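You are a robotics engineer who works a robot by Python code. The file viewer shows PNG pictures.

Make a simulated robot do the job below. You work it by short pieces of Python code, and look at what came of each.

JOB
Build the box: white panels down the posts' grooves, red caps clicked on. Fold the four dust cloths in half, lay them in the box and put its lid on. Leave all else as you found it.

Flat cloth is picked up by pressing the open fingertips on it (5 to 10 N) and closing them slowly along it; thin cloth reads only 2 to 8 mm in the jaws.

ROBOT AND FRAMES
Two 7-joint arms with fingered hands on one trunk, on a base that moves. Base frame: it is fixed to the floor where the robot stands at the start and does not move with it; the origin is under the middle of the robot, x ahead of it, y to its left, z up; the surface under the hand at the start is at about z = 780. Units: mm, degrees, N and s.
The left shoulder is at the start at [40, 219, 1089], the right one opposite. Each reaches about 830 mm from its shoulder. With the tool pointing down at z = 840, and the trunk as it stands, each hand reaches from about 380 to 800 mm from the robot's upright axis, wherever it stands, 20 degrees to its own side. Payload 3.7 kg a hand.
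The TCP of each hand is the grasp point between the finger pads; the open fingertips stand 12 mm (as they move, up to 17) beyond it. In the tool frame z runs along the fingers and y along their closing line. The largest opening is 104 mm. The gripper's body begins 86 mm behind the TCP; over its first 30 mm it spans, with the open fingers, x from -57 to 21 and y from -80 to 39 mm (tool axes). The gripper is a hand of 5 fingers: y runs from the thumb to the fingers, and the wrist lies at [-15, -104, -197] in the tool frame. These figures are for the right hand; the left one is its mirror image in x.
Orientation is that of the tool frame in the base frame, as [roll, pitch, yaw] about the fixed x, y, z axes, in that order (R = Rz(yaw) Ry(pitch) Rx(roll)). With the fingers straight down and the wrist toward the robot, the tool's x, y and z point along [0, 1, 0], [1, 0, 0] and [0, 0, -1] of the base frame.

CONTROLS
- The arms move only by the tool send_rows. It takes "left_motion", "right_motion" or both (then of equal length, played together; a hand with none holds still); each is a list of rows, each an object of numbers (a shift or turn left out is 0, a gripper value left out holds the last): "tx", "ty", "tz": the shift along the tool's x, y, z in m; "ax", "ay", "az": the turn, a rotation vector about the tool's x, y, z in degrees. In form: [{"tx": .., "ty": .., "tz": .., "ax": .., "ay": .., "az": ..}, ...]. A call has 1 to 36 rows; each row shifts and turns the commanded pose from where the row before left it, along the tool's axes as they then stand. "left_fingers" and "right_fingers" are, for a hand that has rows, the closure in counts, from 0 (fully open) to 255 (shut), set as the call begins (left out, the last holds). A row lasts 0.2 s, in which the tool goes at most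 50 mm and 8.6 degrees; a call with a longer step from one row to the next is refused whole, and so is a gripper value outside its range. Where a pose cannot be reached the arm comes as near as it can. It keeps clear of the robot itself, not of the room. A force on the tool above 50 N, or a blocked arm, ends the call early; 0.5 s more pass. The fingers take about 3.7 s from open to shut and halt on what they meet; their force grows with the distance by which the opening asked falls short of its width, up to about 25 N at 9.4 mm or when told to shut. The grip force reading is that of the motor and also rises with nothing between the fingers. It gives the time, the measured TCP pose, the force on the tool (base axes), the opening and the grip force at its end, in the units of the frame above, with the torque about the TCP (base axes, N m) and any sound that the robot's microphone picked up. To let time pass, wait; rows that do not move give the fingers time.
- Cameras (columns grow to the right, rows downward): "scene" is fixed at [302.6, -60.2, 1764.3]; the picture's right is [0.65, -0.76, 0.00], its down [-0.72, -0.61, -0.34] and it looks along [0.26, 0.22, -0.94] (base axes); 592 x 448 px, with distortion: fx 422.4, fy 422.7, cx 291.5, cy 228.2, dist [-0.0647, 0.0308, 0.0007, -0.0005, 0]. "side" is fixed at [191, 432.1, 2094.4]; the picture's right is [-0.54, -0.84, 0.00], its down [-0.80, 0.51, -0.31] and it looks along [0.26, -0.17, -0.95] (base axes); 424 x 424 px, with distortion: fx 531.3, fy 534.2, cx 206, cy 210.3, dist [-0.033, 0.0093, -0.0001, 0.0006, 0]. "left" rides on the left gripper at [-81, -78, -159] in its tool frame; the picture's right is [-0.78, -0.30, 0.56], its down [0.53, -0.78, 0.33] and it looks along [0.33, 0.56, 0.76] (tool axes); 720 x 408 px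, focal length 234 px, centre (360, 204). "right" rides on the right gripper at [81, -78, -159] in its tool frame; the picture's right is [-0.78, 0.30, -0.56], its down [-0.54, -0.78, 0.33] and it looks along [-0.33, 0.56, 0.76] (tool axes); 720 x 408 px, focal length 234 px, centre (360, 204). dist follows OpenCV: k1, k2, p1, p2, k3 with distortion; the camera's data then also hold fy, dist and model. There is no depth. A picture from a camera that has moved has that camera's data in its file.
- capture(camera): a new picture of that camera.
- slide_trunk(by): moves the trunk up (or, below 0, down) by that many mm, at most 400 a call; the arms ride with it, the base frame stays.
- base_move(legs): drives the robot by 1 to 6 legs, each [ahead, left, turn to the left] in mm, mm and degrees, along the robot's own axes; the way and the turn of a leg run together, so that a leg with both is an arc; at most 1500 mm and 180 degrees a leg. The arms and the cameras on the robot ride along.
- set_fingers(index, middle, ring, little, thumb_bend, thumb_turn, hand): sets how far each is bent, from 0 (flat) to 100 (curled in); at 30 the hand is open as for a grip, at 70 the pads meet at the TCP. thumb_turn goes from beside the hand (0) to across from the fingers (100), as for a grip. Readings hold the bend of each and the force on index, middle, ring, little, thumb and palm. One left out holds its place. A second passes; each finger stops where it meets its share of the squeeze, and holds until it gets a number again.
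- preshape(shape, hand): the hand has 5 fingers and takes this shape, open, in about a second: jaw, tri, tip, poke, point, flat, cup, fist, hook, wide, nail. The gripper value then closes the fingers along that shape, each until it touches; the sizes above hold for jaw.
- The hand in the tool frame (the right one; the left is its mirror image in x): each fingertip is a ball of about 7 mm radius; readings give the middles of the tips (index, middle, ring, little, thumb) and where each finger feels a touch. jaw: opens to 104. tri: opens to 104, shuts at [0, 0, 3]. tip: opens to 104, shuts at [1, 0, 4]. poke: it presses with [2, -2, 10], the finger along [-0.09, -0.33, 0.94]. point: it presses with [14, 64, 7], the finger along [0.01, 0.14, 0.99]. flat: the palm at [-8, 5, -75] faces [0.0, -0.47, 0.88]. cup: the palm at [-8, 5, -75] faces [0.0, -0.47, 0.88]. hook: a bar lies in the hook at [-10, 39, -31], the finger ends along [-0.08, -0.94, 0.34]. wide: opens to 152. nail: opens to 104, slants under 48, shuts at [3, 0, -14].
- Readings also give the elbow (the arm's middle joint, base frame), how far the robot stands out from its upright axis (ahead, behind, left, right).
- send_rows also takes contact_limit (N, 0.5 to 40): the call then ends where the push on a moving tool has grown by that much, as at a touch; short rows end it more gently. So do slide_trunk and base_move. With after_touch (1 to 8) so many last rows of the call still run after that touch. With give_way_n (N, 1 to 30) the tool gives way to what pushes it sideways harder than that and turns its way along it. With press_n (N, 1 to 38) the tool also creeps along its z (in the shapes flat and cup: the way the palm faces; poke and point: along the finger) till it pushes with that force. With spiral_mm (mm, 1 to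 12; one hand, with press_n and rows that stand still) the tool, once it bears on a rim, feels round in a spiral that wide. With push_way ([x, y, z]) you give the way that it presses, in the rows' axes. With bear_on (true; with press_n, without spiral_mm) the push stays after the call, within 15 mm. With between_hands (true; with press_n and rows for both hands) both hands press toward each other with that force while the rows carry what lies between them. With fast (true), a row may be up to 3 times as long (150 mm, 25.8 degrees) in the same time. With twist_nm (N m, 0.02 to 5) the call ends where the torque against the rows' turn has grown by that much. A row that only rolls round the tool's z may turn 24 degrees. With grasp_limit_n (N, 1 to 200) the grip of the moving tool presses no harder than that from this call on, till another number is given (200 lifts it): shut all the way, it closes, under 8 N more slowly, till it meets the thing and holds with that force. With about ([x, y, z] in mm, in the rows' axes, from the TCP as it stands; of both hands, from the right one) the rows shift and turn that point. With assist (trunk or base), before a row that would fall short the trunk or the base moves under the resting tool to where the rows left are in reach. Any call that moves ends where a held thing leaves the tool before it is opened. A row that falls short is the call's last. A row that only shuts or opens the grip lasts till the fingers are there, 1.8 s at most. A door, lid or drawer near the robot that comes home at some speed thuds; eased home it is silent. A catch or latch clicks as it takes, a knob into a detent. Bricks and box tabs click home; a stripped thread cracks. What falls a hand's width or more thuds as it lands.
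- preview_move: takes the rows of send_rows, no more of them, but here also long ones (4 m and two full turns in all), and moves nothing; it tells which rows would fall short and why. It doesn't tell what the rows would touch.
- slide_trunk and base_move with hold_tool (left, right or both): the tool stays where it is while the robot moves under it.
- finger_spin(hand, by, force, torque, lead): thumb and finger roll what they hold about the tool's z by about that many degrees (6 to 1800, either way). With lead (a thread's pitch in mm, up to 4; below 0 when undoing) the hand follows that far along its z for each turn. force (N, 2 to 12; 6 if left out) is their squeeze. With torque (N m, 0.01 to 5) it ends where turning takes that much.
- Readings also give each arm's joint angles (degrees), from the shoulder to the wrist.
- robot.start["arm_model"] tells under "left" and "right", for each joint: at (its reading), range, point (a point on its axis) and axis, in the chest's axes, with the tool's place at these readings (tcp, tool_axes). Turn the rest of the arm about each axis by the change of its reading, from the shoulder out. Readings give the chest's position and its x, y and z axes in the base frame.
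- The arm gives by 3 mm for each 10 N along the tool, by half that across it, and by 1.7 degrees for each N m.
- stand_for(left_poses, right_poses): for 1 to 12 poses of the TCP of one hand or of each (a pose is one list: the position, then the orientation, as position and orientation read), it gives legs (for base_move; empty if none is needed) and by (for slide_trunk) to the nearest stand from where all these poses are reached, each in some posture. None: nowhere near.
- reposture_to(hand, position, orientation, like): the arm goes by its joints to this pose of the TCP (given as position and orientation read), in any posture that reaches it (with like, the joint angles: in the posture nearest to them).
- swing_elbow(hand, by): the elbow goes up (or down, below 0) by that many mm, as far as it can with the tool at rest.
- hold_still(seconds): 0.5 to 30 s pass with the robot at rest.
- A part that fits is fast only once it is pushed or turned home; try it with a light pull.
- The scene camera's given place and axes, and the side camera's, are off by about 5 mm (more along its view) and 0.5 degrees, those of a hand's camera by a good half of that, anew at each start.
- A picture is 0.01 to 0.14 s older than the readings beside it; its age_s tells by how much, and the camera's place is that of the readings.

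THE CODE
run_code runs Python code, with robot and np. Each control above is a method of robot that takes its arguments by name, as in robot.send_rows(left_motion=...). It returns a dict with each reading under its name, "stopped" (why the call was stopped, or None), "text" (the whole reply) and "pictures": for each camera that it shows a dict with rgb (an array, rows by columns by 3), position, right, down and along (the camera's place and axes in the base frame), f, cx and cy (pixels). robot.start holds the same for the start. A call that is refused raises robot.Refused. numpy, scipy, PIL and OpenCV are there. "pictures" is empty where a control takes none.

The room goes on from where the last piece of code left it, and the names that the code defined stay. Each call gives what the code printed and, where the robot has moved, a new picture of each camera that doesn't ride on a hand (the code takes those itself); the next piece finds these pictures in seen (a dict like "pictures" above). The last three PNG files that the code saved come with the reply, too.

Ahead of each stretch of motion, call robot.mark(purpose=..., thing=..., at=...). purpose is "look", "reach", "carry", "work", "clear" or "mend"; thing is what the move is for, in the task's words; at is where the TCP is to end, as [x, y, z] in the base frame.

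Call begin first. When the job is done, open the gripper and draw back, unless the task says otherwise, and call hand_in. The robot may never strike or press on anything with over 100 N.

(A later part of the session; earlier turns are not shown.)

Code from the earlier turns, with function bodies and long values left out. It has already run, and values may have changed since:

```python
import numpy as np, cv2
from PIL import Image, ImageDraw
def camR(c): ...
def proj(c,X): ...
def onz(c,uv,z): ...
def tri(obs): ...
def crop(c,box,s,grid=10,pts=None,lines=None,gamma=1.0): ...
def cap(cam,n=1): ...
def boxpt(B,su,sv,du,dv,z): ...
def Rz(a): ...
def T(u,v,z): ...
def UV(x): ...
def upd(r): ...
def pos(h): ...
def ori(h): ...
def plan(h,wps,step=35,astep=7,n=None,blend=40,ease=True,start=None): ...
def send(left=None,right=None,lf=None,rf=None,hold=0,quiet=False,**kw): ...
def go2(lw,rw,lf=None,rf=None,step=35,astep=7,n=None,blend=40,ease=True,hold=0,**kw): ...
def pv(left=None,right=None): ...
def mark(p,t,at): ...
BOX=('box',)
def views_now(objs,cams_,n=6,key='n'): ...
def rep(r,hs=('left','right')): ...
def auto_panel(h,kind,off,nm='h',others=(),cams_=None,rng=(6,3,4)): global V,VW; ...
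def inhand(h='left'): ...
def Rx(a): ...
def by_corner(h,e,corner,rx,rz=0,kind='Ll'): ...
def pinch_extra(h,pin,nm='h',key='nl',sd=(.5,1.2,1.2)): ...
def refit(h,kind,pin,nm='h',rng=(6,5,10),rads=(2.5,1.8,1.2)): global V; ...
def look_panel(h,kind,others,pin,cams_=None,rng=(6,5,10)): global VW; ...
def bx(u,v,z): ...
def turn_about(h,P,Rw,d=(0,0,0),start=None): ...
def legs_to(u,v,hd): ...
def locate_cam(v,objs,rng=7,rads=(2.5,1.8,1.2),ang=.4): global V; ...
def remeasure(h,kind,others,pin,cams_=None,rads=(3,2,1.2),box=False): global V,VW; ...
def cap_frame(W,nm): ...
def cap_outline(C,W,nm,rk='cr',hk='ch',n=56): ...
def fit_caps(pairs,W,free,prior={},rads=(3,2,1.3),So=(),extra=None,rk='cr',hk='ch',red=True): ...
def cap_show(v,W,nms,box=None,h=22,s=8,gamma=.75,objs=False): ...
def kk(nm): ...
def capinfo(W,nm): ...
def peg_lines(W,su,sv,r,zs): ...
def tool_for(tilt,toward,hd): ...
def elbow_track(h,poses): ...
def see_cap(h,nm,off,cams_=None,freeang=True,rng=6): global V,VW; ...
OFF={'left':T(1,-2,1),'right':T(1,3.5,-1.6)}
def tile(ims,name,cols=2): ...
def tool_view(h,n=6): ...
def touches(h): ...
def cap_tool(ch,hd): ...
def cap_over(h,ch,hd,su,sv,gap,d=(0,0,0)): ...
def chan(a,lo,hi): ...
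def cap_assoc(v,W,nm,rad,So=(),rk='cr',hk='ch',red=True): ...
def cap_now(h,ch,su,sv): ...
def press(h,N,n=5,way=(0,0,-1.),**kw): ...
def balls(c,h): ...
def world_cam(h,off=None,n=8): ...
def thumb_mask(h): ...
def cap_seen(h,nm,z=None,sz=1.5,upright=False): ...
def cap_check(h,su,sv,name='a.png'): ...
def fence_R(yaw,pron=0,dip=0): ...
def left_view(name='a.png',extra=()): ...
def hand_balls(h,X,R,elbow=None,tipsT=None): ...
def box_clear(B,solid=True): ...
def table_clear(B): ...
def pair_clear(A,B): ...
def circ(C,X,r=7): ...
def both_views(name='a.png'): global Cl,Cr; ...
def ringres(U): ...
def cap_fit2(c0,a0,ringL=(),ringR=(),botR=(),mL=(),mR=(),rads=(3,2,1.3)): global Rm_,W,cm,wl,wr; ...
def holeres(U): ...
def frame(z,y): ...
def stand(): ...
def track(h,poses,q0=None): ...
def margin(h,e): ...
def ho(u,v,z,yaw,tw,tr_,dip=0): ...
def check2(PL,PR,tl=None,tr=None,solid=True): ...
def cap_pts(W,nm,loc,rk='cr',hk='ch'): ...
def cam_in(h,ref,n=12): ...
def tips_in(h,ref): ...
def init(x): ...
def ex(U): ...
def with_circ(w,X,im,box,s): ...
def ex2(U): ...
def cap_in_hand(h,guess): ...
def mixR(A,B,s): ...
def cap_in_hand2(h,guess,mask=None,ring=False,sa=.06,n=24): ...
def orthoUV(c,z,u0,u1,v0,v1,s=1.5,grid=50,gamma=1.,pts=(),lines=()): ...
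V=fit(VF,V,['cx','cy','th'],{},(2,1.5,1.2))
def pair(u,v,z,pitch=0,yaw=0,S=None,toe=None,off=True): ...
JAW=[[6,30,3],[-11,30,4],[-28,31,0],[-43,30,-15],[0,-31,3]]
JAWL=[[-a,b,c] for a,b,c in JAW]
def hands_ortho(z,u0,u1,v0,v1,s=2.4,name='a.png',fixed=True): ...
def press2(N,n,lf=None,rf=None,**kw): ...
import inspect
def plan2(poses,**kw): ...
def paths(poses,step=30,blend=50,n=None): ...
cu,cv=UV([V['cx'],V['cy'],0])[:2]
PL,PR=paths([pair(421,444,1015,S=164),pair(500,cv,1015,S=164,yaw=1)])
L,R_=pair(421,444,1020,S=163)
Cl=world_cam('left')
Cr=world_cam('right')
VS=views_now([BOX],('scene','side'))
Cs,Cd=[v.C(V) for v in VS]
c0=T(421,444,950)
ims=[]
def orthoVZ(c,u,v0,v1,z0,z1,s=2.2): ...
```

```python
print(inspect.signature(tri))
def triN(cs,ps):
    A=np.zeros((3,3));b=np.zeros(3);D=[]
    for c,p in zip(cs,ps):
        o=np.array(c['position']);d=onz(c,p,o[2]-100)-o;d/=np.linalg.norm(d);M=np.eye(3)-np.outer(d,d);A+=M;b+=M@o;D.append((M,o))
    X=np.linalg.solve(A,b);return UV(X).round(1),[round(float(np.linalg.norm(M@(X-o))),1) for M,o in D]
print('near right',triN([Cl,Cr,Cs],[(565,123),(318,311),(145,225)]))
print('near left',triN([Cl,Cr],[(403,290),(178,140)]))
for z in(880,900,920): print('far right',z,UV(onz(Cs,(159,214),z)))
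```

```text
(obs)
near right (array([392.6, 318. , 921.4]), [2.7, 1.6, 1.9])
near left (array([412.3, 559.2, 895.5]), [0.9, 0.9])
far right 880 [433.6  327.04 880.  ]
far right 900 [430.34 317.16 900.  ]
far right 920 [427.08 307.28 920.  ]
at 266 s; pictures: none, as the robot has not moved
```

```python
def bpair(du,z,pitch=0,S=163,dv=0,toe=None):
    c=UV(np.array([V['cx'],V['cy'],0])+bx(du,dv,0)); return pair(c[0],c[1],z,pitch=pitch,yaw=V['th']-9,S=S,toe=toe)
OFF['left']=T(.5,-3,.3);OFF['right']=T(.5,3,-.5)
W=[pair(470,340,1035,S=163,yaw=.5),bpair(130,1030),bpair(125,965),bpair(70,935),bpair(20,885),bpair(-15,840,-4),bpair(-30,822,-6)]
PL,PR=paths(W,step=30)
check2(PL,PR,JAWL,JAW,solid=False)
pv(PL,PR)
print(JAWL,JAW)
```

```text
rows: boxL boxR tabL tabR pair errL errR elbL elbR
[[ 239  222  203  186  171  157  146  139  137  134  134  130  107   83   68   56   38   27   25   27   21   13]
 [ 136  134  133  136  139  144  152  159  157  155  154  136  108   84   68   56   39   28   25   27   21   13]
 [ 232  235  239  242  244  244  244  243  243  242  241  233  206  179  160  144  125  104   82   58   39   30]
 [ 233  236  240  243  245  245  245  244  243  243  242  234  207  180  161  145  126  105   83   59   40   30]
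 [  16   17   17   17   17   17   17   17   17   17   17   17   17   17   17   17   17   17   17   17   17   17]
 [   0    0    0    0    0    0    0    0    0    0    0    0    0    0    0    0    0    0    0    0    0    0]
 [   0    0    0    0    0    0    0    0    0    0    0    0    0    0    0    0    0    0    0    0    0    0]
 [1121 1128 1137 1145 1153 1161 1168 1174 1180 1185 1189 1188 1178 1168 1163 1159 1152 1143 1133 1122 1113 1108]
 [1189 1190 1190 1190 1188 1185 1182 1178 1173 1169 1164 1157 1143 1131 1124 1118 1110 1100 1090 1079 1070 1066]]
[ 253.6   542.16 1107.86    0.     95.25   40.51 -109.42  124.22   53.29  -61.51   76.26] [ 262.56 -289.4  1065.64    0.     84.9    42.96  -97.39  124.57 -127.97   68.67 -109.63]
every row is in reach
[[-6, 30, 3], [11, 30, 4], [28, 31, 0], [43, 30, -15], [0, -31, 3]] [[6, 30, 3], [-11, 30, 4], [-28, 31, 0], [-43, 30, -15], [0, -31, 3]]
at 266 s; pictures: scene, side
```

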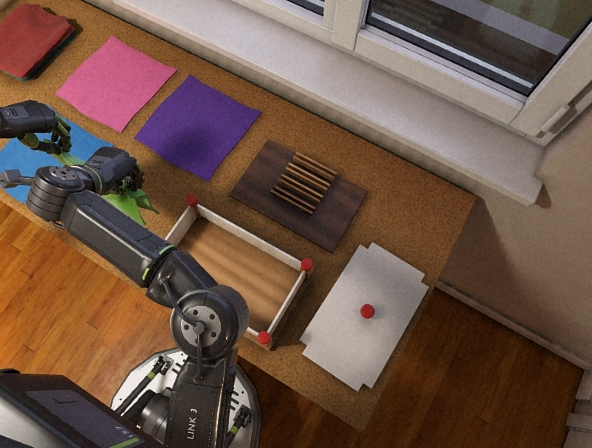

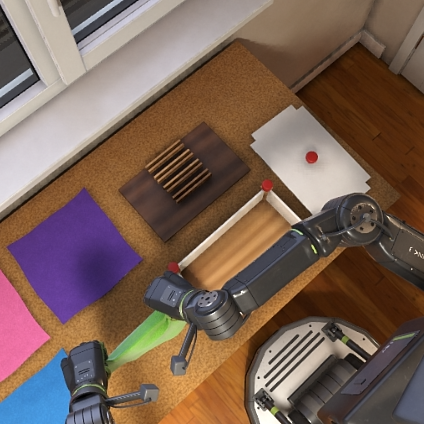

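```python
W=[pair(475,340,1035,S=163,yaw=.5),bpair(142,1030),bpair(138,962)]
mark('carry','green dust cloth, folded, into the box',W[-1][1][0])
r=go2([w[0] for w in W],[w[1] for w in W],step=32,blend=50)
tile([Image.fromarray(cap('left',4)['rgb']),Image.fromarray(cap('right',4)['rgb'])],'b.png')
```

```text
t=269.6 left p=[508.8 304.1 960.9] uv=[550.11 220.76] head=-10.00 z=[-0.005, 0.001, -1.0] F=[-0.1, -1.2, -0.2] M=[0.03, -0.05, 0.04] w=0.0 gf=25.3 ff=[0.0, 0.1, 0.1, 0.1, 0.0, 0.0] q=[105.7, 31.9, -99.7, 89.8, 78.9, -60.2, 43.4]
t=269.6 right p=[537.2 136.8 962.1] uv=[551.99  51.08] head=29.60 z=[0.003, 0.002, -1.0] F=[-0.2, 0.6, -0.4] M=[0.06, -0.02, 0.01] w=0.0 gf=25.2 ff=[0.0, 0.1, 0.1, 0.0, 0.1, 0.0] q=[97.9, 32.2, -88.2, 90.5, -107.8, 67.4, -137.0]
  > left joints allow a turn about the tool's z of: [100.0, -120.0]
  > right joints allow a turn about the tool's z of: [120.0, -20.0]
  elbow left [ 272.69  499.49 1162.3 ]
  elbow right [ 292.8  -241.68 1127.9 ]
at 270 s; pictures: scene, side, b.png
```

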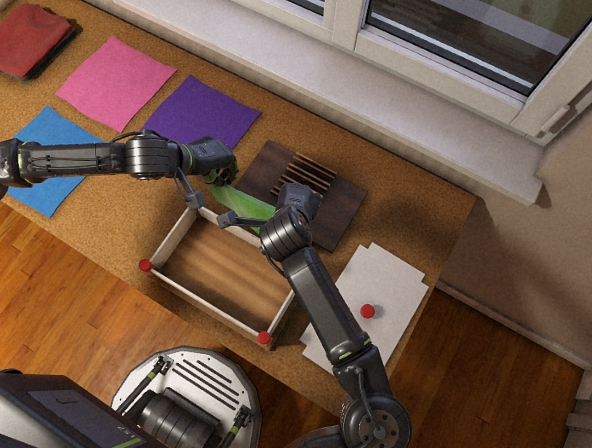

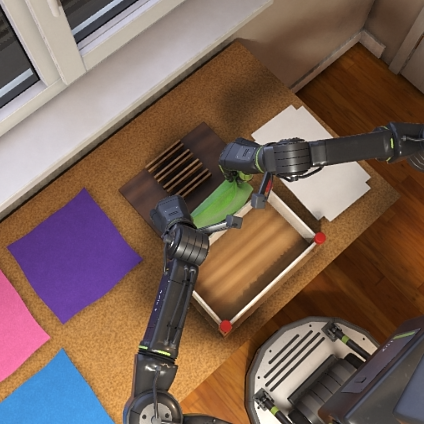

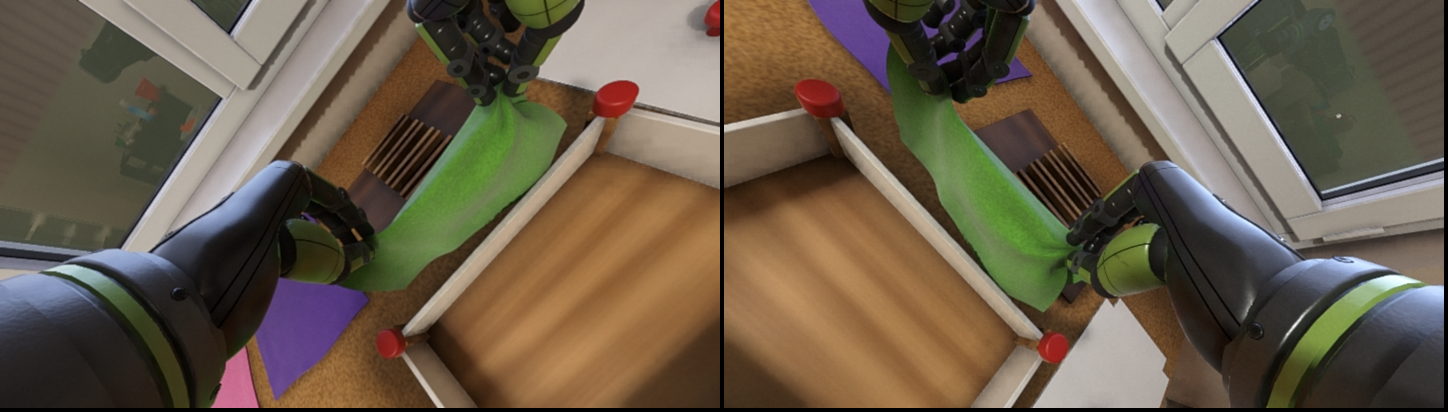

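```python
def capcheck(c,z=885):
    """offset (seen - model) of the red cap tops, in UV"""
    out=[]
    for su in(1,-1):
        for sv in(1,-1):
            P=boxpt(V,su,sv,0,0,z); p=proj(c,P); H,Wd=c['rgb'].shape[:2]
            if (P-c['position'])@camR(c)[2]<20 or not(10<p[0]<Wd-10 and 10<p[1]<H-10): continue
            q=UV(P); out.append(orthoUV(c,z,q[0]-30,q[0]+30,q[1]-30,q[1]+30,6,grid=10,lines=[[(q[0]+12.55*np.cos(a),q[1]+12.55*np.sin(a)) for a in np.linspace(0,2*np.pi,40)]]))
    return out
Cl=world_cam('left');Cr=world_cam('right')
tile(capcheck(Cl)+capcheck(Cr),'a.png',4)
```

```text
at 270 s; pictures: a.png
```

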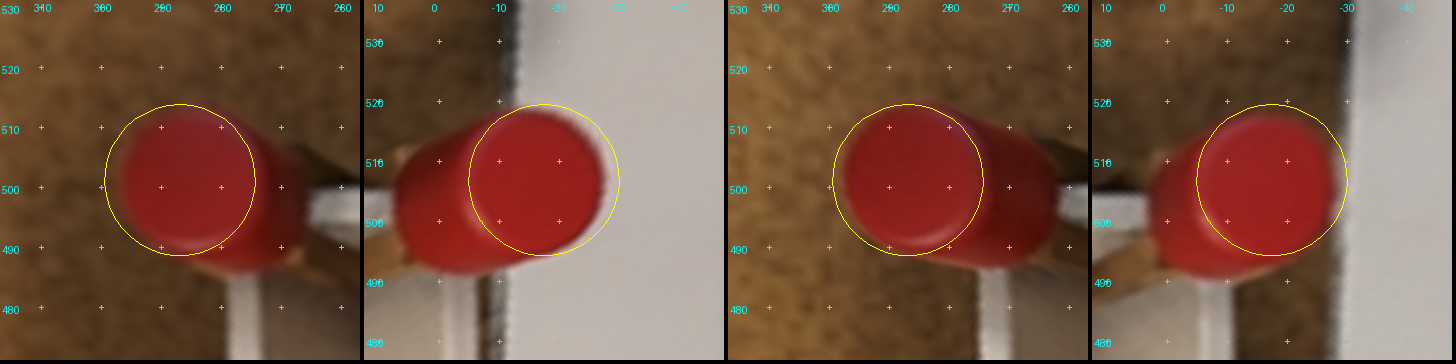

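```python
W=[bpair(70,938),bpair(10,872)]
r=go2([w[0] for w in W],[w[1] for w in W],step=20,blend=50)
tile([Image.fromarray(cap('left',4)['rgb']),Image.fromarray(cap('right',4)['rgb'])],'b.png')
```

```text
t=272.2 left p=[383.3 280.7 871.5] uv=[422.49 217.28] head=-9.90 z=[0.002, -0.0, -1.0] F=[0.2, -1.4, -0.1] M=[0.01, -0.02, 0.02] w=0.0 gf=25.2 ff=[0.0, 0.0, 0.0, 0.1, 0.0, 0.0] q=[101.0, 41.0, -106.8, 122.1, 55.8, -62.0, 72.6]
t=272.2 right p=[412.5 114.  872.5] uv=[425.25  48.07] head=30.10 z=[0.0, 0.0, -1.0] F=[-0.3, 1.4, -0.4] M=[0.02, -0.01, -0.02] w=0.0 gf=25.4 ff=[0.0, 0.1, 0.0, 0.0, 0.0, 0.0] q=[89.7, 42.4, -93.5, 122.1, -125.9, 69.9, -113.1]
  > left joints allow a turn about the tool's z of: [210.0, -120.0]
  > right joints allow a turn about the tool's z of: [320.0, -30.0]
  elbow left [ 249.59  541.52 1132.1 ]
  elbow right [ 265.03 -289.12 1087.  ]
at 272 s; pictures: scene, side, b.png
```

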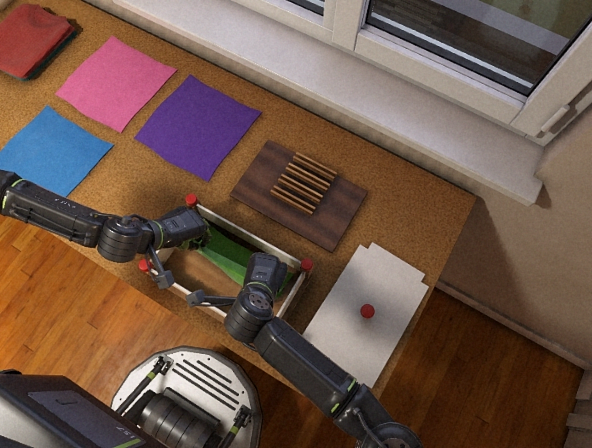

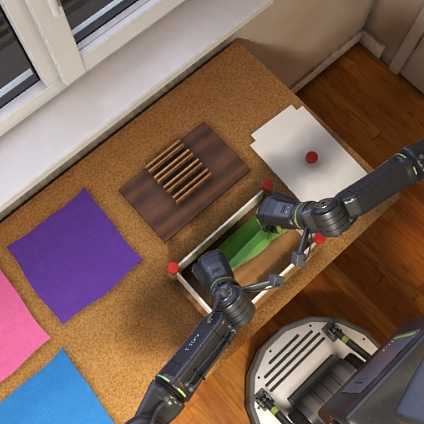

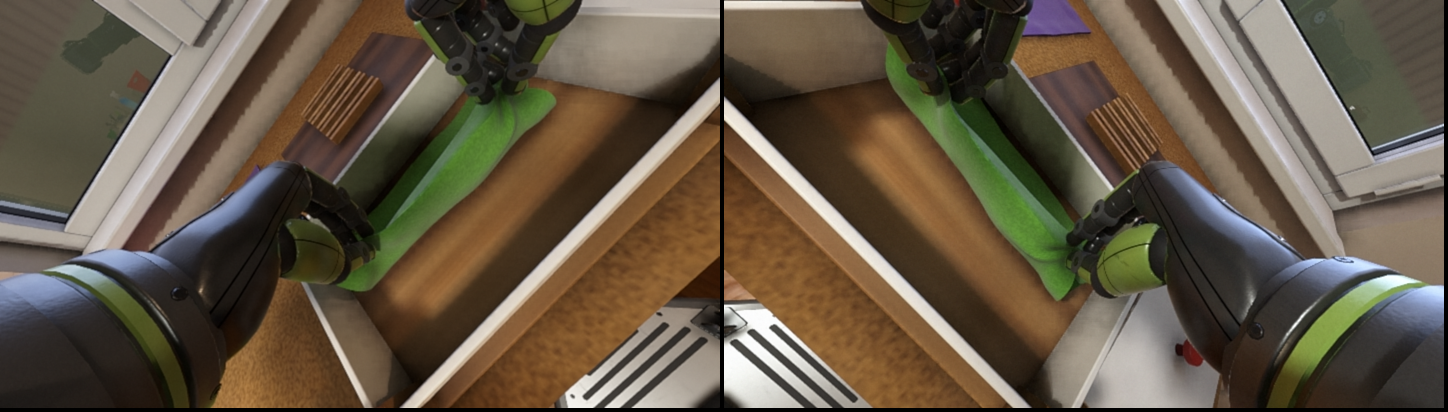

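```python
Cl,Cr=hands_ortho(802,310,520,-35,300,2.6)
tile([crop(Cl,(280,40,600,330),2.6,grid=0,gamma=.7),crop(Cr,(120,20,440,330),2.6,grid=0,gamma=.7)],'b.png')
```

```text
at 272 s; pictures: a.png, b.png
```

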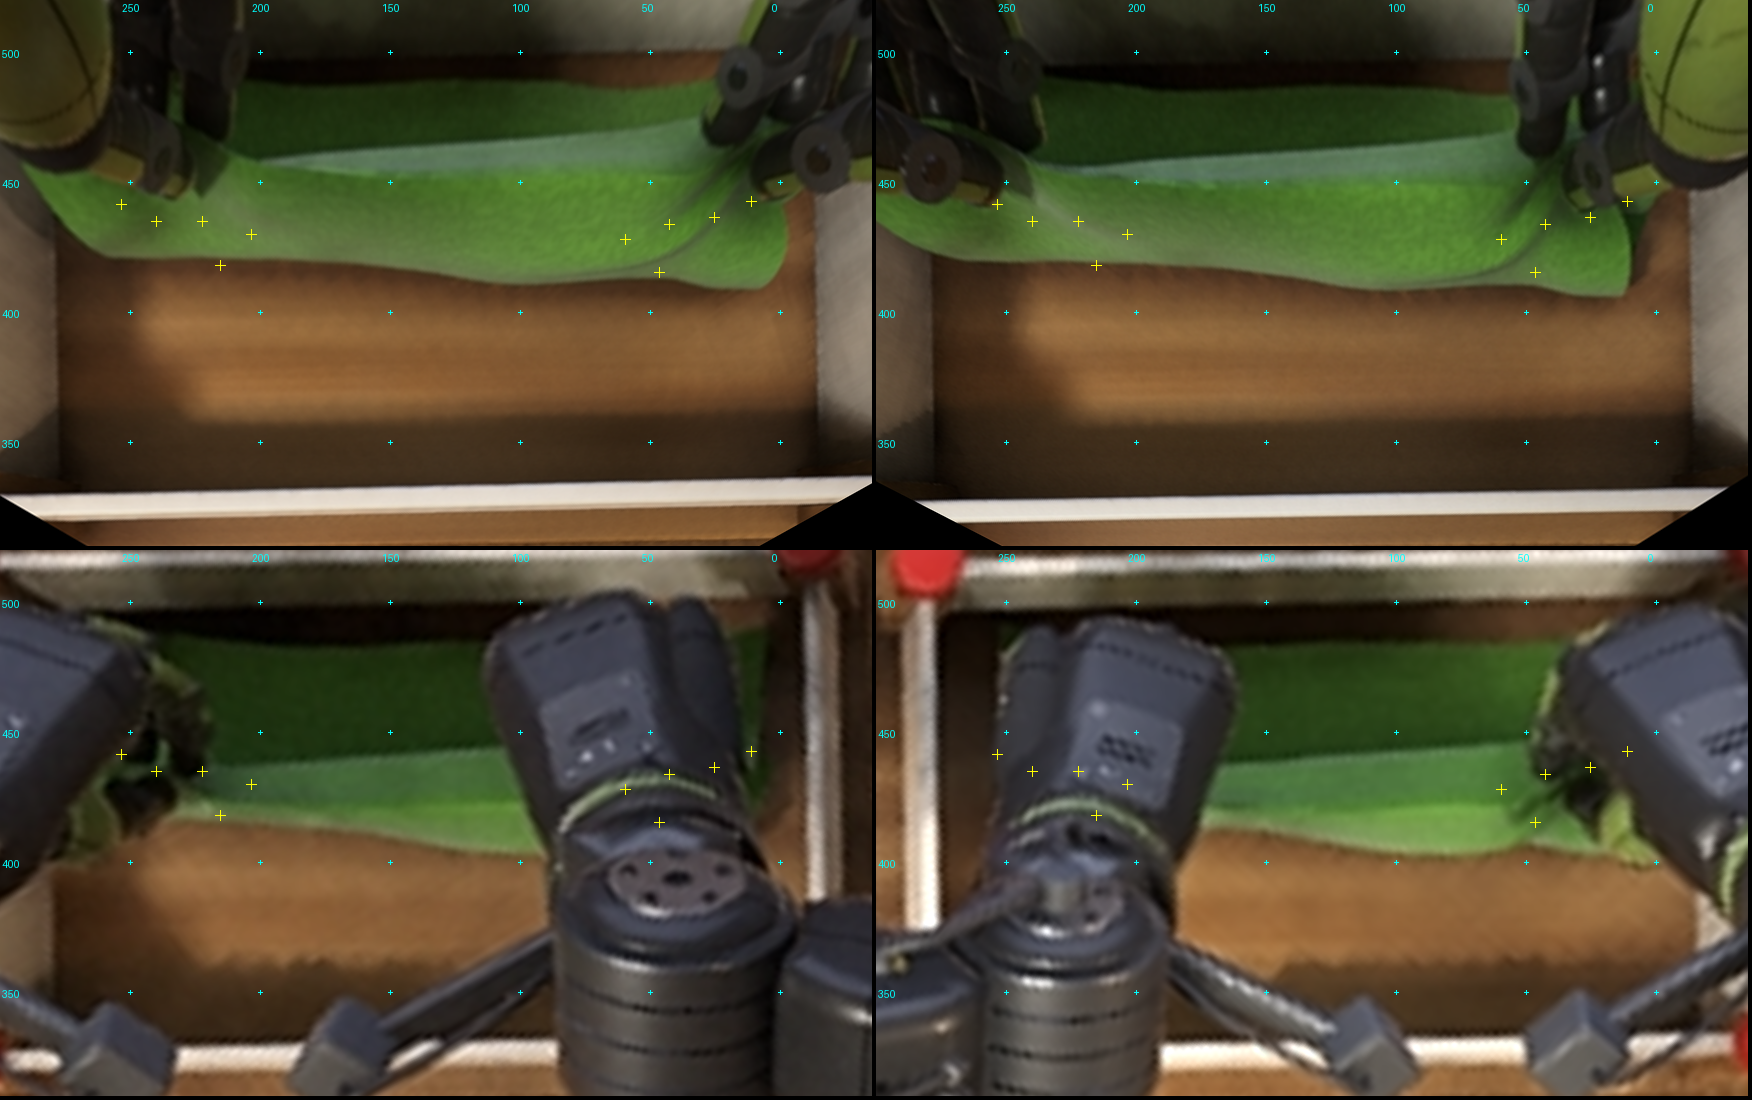

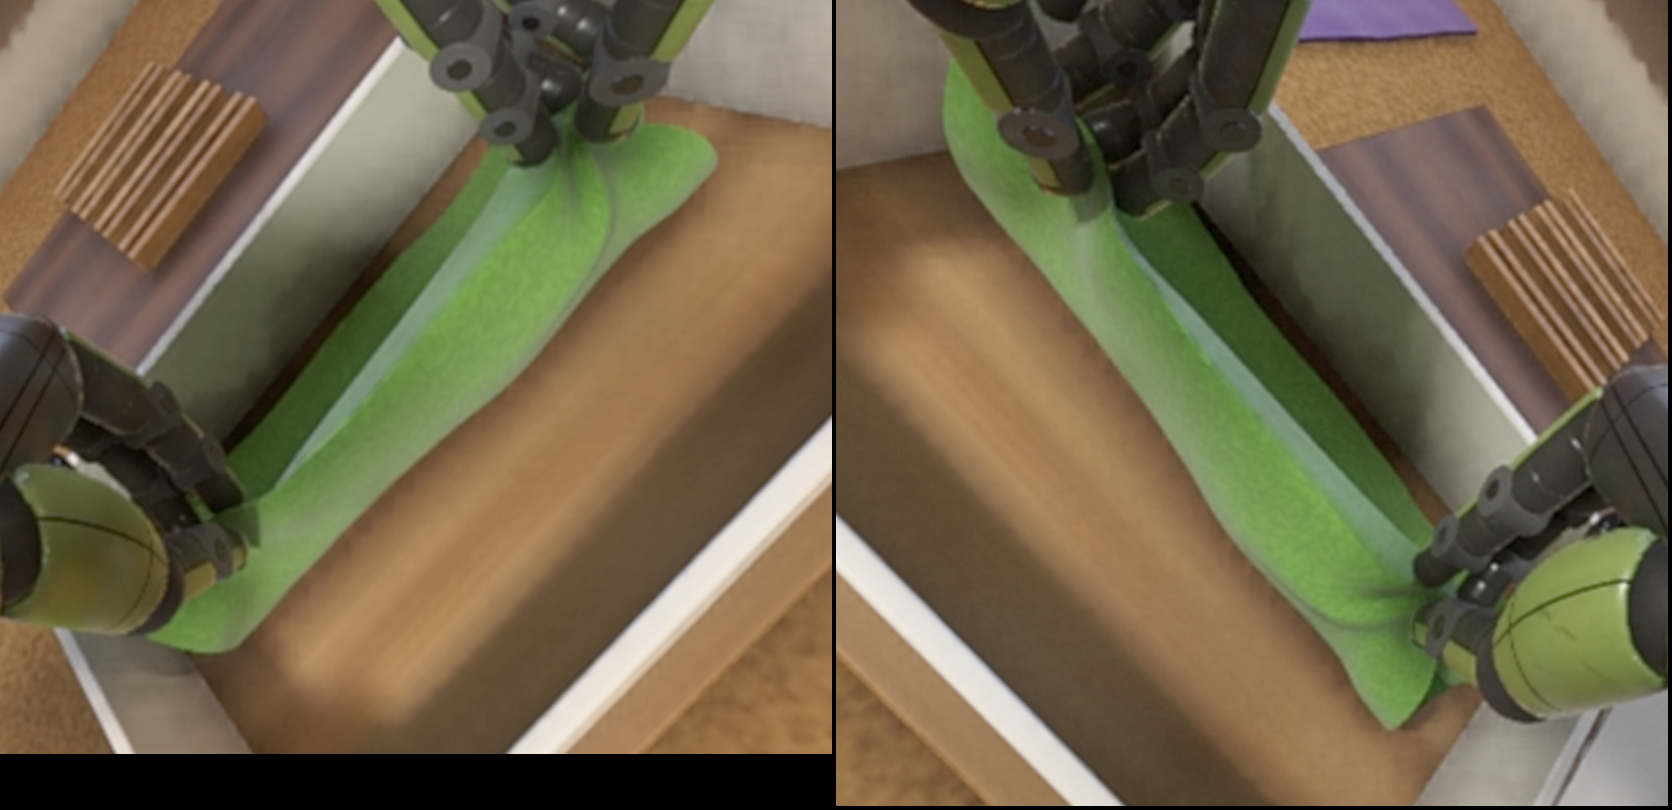

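```python
W=[bpair(-22,848,-3),bpair(-33,824,-7)]
PL,PR=paths(W,step=12,blend=30)
check2(PL,PR,JAWL,JAW,solid=False)
r=go2([w[0] for w in W],[w[1] for w in W],step=12,blend=30)
Cl,Cr=hands_ortho(807,310,520,-35,300,2.6)
tile([crop(Cl,(250,20,600,350),2.4,grid=0,gamma=.7),crop(Cr,(120,20,470,350),2.4,grid=0,gamma=.7)],'b.png')
```

```text
rows: boxL boxR tabL tabR pair errL errR elbL elbR
[[  27   28   28   27   21   16   13   11]
 [  26   27   28   27   21   16   13   11]
 [  80   75   68   61   53   43   35   31]
 [  81   76   69   62   54   44   36   32]
 [  17   17   17   17   17   17   17   17]
 [   0    0    0    0    0    0    0    0]
 [   0    0    0    0    0    0    0    0]
 [1131 1129 1126 1123 1119 1115 1112 1110]
 [1085 1083 1080 1077 1073 1069 1066 1065]]
[ 251.49  541.8  1110.42    0.     96.01   41.2  -109.53  124.53   55.15  -61.29   75.36] [ 264.94 -290.23 1064.57    0.     84.73   42.4   -96.41  124.49 -126.45   69.63 -109.86]
t=274.2 left p=[340.8 274.  823.7] uv=[379.47 217.31] head=-9.96 z=[-0.121, -0.018, -0.992] F=[0.6, -2.5, -0.1] M=[0.06, -0.01, 0.03] w=0.0 gf=25.3 ff=[0.0, 0.1, 0.0, 0.0, 0.0, 0.0] q=[96.8, 41.0, -109.7, 124.9, 55.6, -61.8, 75.8]
t=274.2 right p=[370.9 107.  824.9] uv=[383.07  47.66] head=30.48 z=[-0.122, -0.023, -0.992] F=[-0.3, 1.8, 0.7] M=[0.0, -0.02, -0.02] w=0.0 gf=24.6 ff=[0.1, 0.0, 0.1, 0.1, 0.0, 0.0] q=[85.0, 42.8, -96.0, 124.7, -125.9, 69.6, -110.6]
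  > left joints allow a turn about the tool's z of: [220.0, -110.0]
  > right joints allow a turn about the tool's z of: [310.0, -40.0]
  elbow left [ 252.84  542.22 1111.9 ]
  elbow right [ 262.86 -290.7  1065.1 ]
at 274 s; pictures: scene, side, a.png, b.png
```

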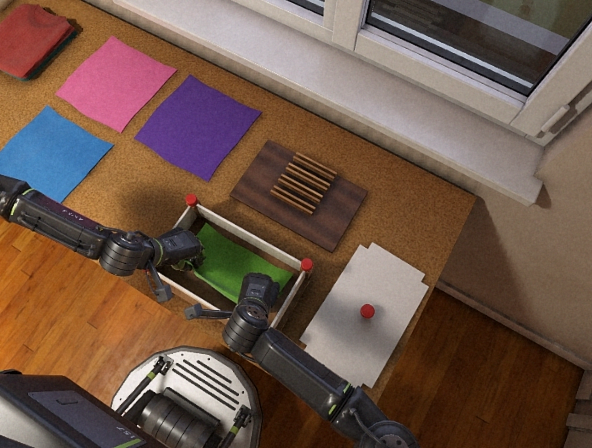

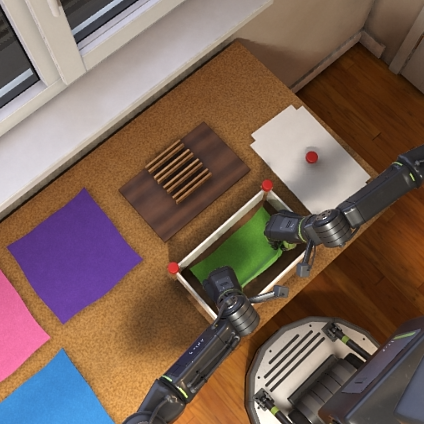

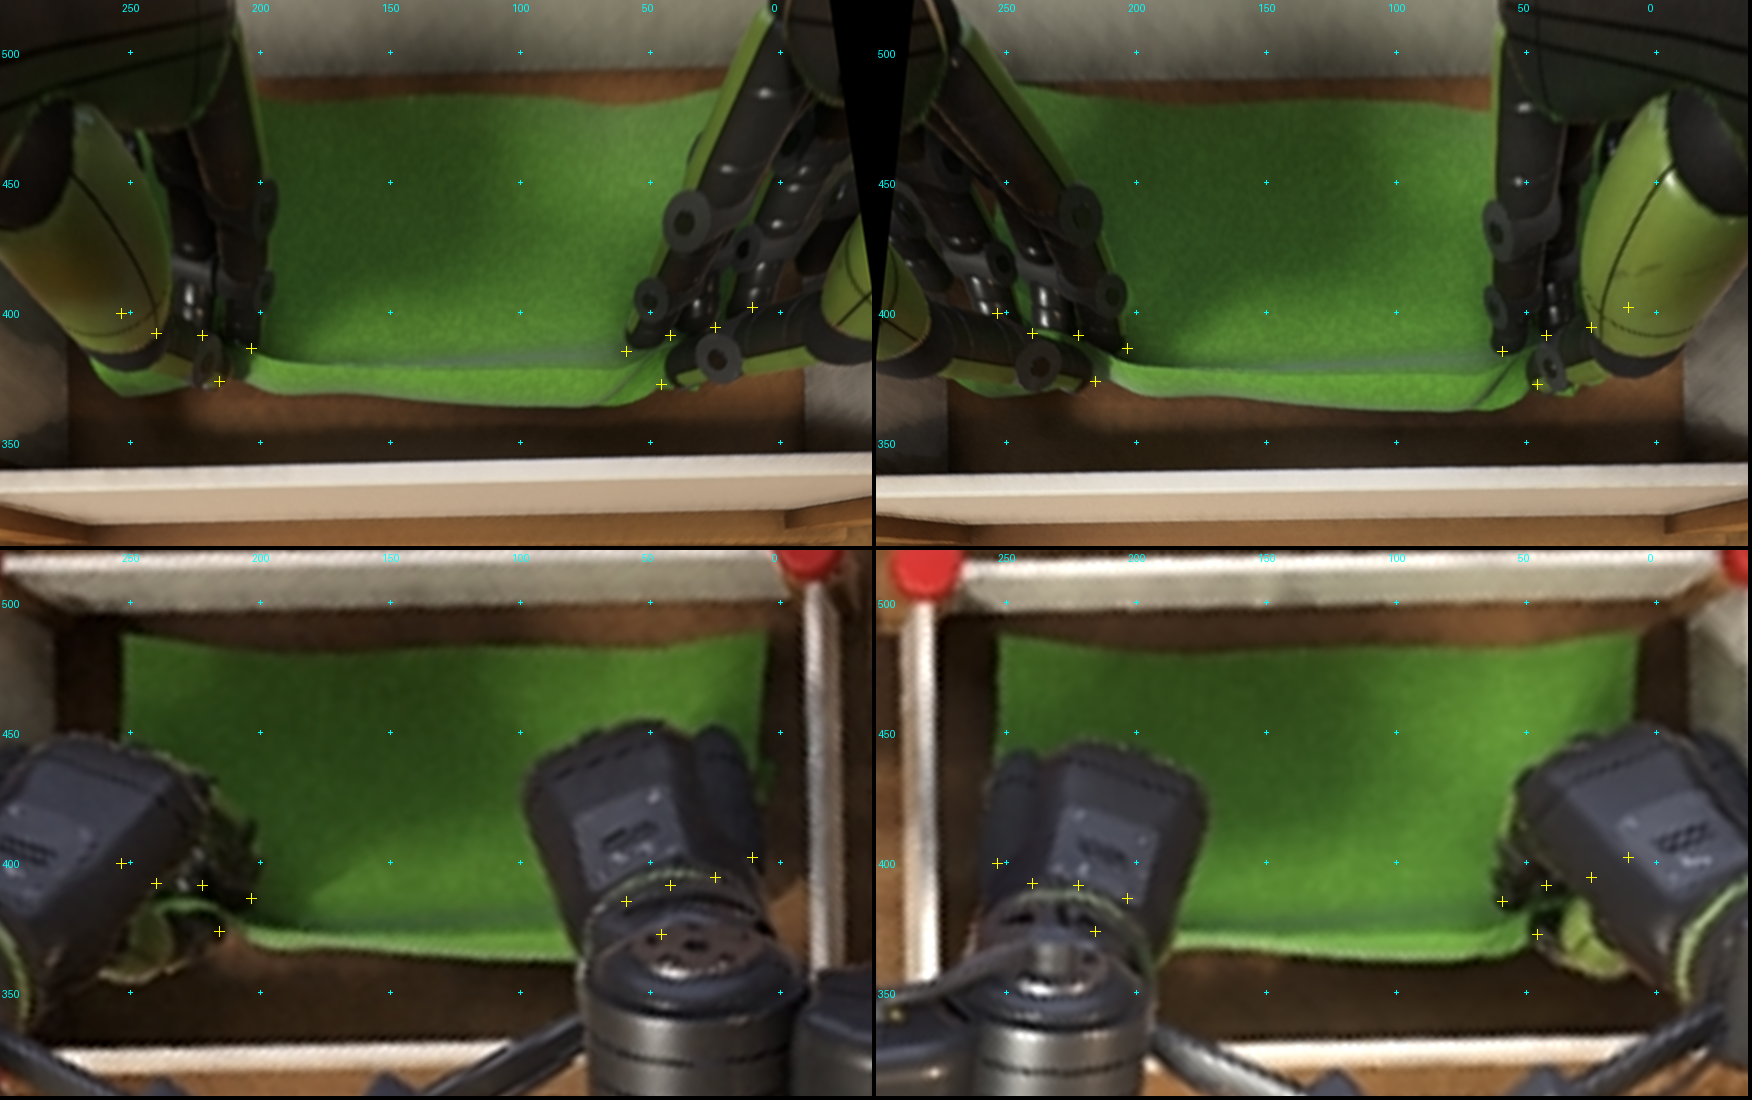

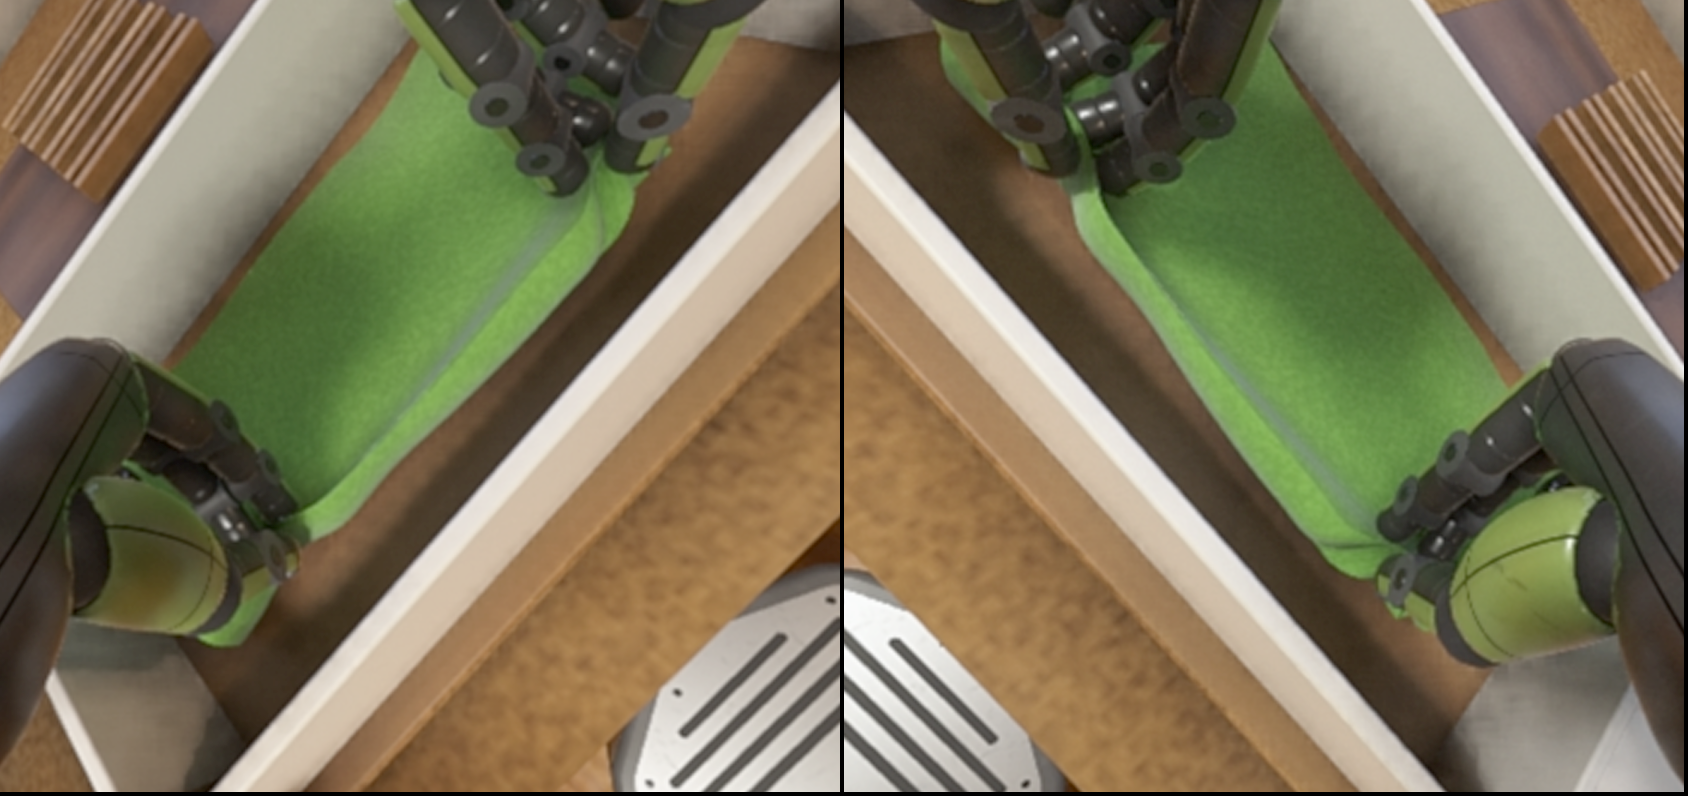

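```python
mark('clear','green dust cloth',bpair(-33,930)[1][0])
r=send(left=[(pos('left'),ori('left'))]*1,right=[(pos('right'),ori('right'))]*1,lf=140,rf=140) if False else None
r=upd(robot.send_rows(left_motion=[{'tx':0.}],right_motion=[{'tx':0.}],left_fingers=140,right_fingers=140)); rep(r)
Cl,Cr=hands_ortho(807,310,520,-35,300,2.6)
tile([crop(Cl,(250,20,600,350),2.4,grid=0,gamma=.7),crop(Cr,(120,20,470,350),2.4,grid=0,gamma=.7)],'b.png')
```

```text
t=275.4 left p=[341.  274.4 823.6] uv=[379.73 217.68] head=-9.88 z=[-0.117, -0.024, -0.993] F=[0.2, 0.1, -0.1] M=[-0.02, 0.02, -0.01] w=46.9 gf=0.0 ff=[0.1, 0.0, 0.0, 0.0, 0.0, 0.0] q=[96.6, 41.3, -109.6, 125.1, 55.1, -61.6, 76.0]
t=275.4 right p=[370.9 106.6 824.5] uv=[383.01  47.27] head=30.47 z=[-0.122, -0.025, -0.992] F=[0.0, 0.3, -0.5] M=[-0.02, -0.02, -0.01] w=46.5 gf=0.0 ff=[0.1, 0.0, 0.0, 0.1, 0.0, 0.1] q=[84.9, 42.8, -96.0, 124.7, -125.9, 69.7, -110.7]
  > left_mean force: [0.22, -1.01, -0.09]
  > right_mean force: [-0.06, 0.91, -0.03]
  > left joints allow a turn about the tool's z of: [220.0, -110.0]
  > right joints allow a turn about the tool's z of: [310.0, -40.0]
  elbow left [ 251.    543.43 1110.9 ]
  elbow right [ 262.86 -290.7  1065.1 ]
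at 275 s; pictures: scene, side, a.png, b.png
```

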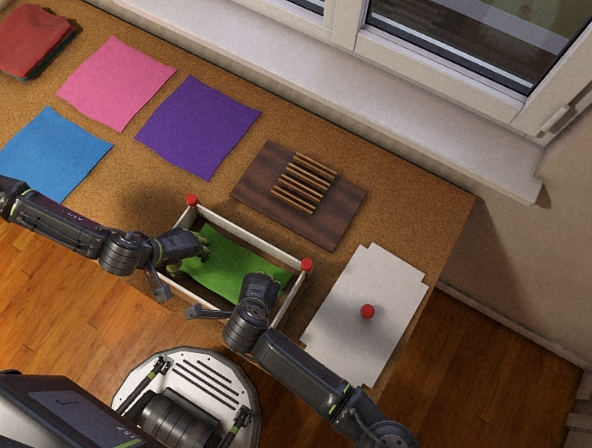

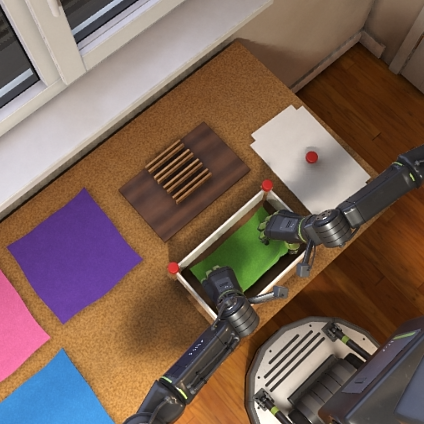

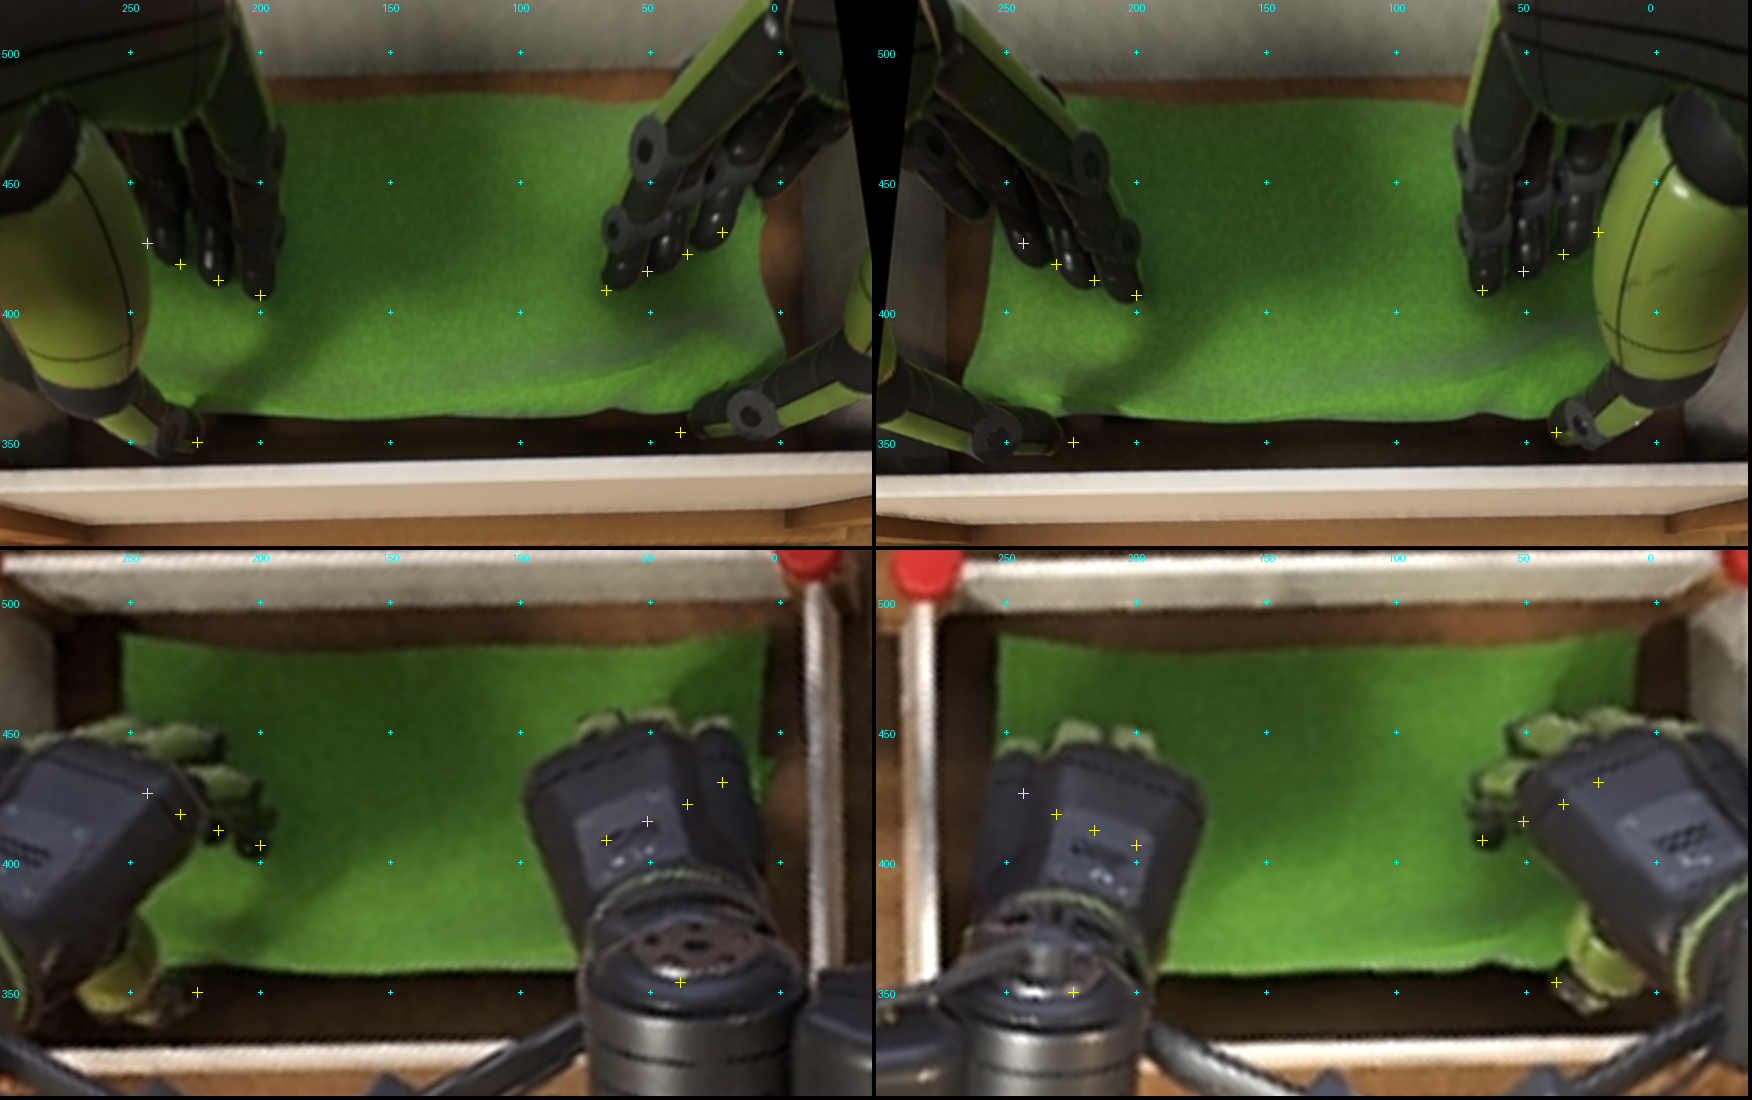

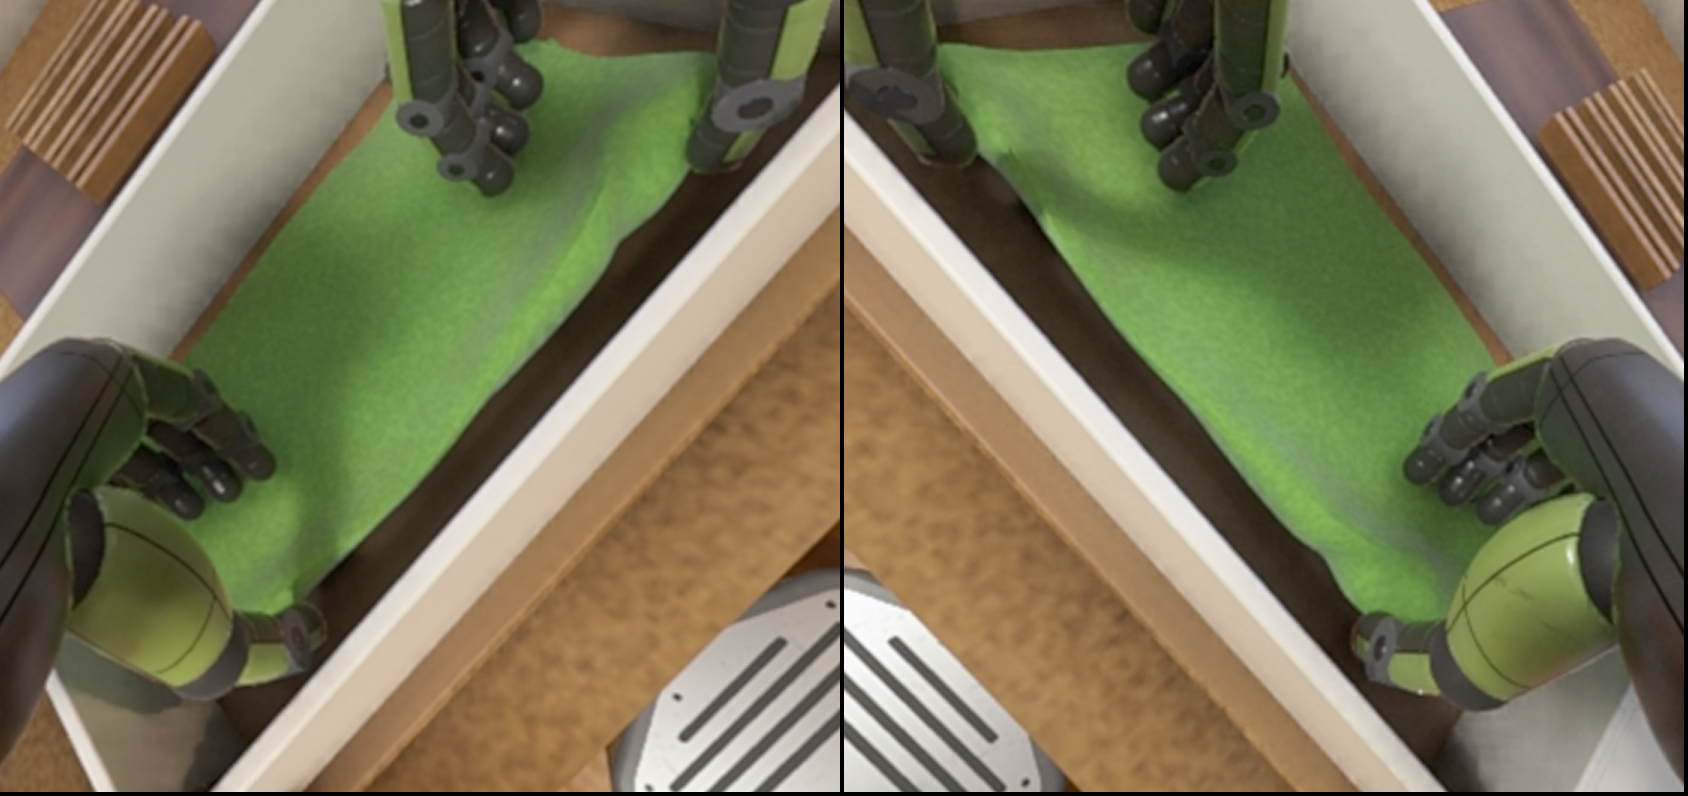

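```python
W=[bpair(-31,860,-5),bpair(-15,925,0,S=168)]
PL,PR=paths(W,step=22,blend=30)
check2(PL,PR,JAWL,JAW,solid=False)
r=go2([w[0] for w in W],[w[1] for w in W],step=22,blend=30)
Cl,Cr=hands_ortho(807,310,520,-35,300,2.6)
tile([Image.fromarray(Cl['rgb']),Image.fromarray(Cr['rgb'])],'b.png')
```

```text
rows: boxL boxR tabL tabR pair errL errR elbL elbR
[[  12   14   19   27   42   52   56]
 [  13   15   19   28   42   52   57]
 [  39   55   74   93  113  128  135]
 [  40   55   75   94  114  129  136]
 [  18   17   18   19   20   21   22]
 [   0    0    0    0    0    0    0]
 [   0    0    0    0    0    0    0]
 [1115 1123 1133 1142 1151 1158 1161]
 [1067 1075 1084 1093 1102 1109 1113]]
[ 233.9   550.25 1161.41    0.    108.16   43.38 -103.4   126.91   65.05  -66.08   71.26] [ 261.1  -295.06 1112.98    0.     95.68   43.49  -89.09  126.77 -117.51   75.68 -112.54]
t=278.1 left p=[357.6 278.5 924.1] uv=[396.76 219.13] head=-10.20 z=[-0.001, 0.005, -1.0] F=[0.0, -0.3, 0.0] M=[0.04, -0.01, 0.03] w=46.9 gf=0.1 ff=[0.0, 0.1, 0.0, 0.0, 0.1, 0.0] q=[108.1, 43.0, -103.1, 127.2, 64.9, -66.8, 71.5]
t=278.1 right p=[388.1 107.5 926.1] uv=[400.14  45.46] head=29.90 z=[0.0, 0.0, -1.0] F=[-0.2, 0.1, -0.7] M=[0.02, -0.05, -0.02] w=46.5 gf=0.0 ff=[0.0, 0.1, 0.0, 0.1, 0.0, 0.0] q=[95.3, 43.8, -88.4, 127.3, -117.6, 76.1, -112.5]
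  > left joints allow a turn about the tool's z of: [220.0, -140.0]
  > right joints allow a turn about the tool's z of: [320.0, -40.0]
  elbow left [ 236.02  549.85 1162.1 ]
  elbow right [ 259.   -295.25 1113.  ]
at 278 s; pictures: scene, side, a.png, b.png
```

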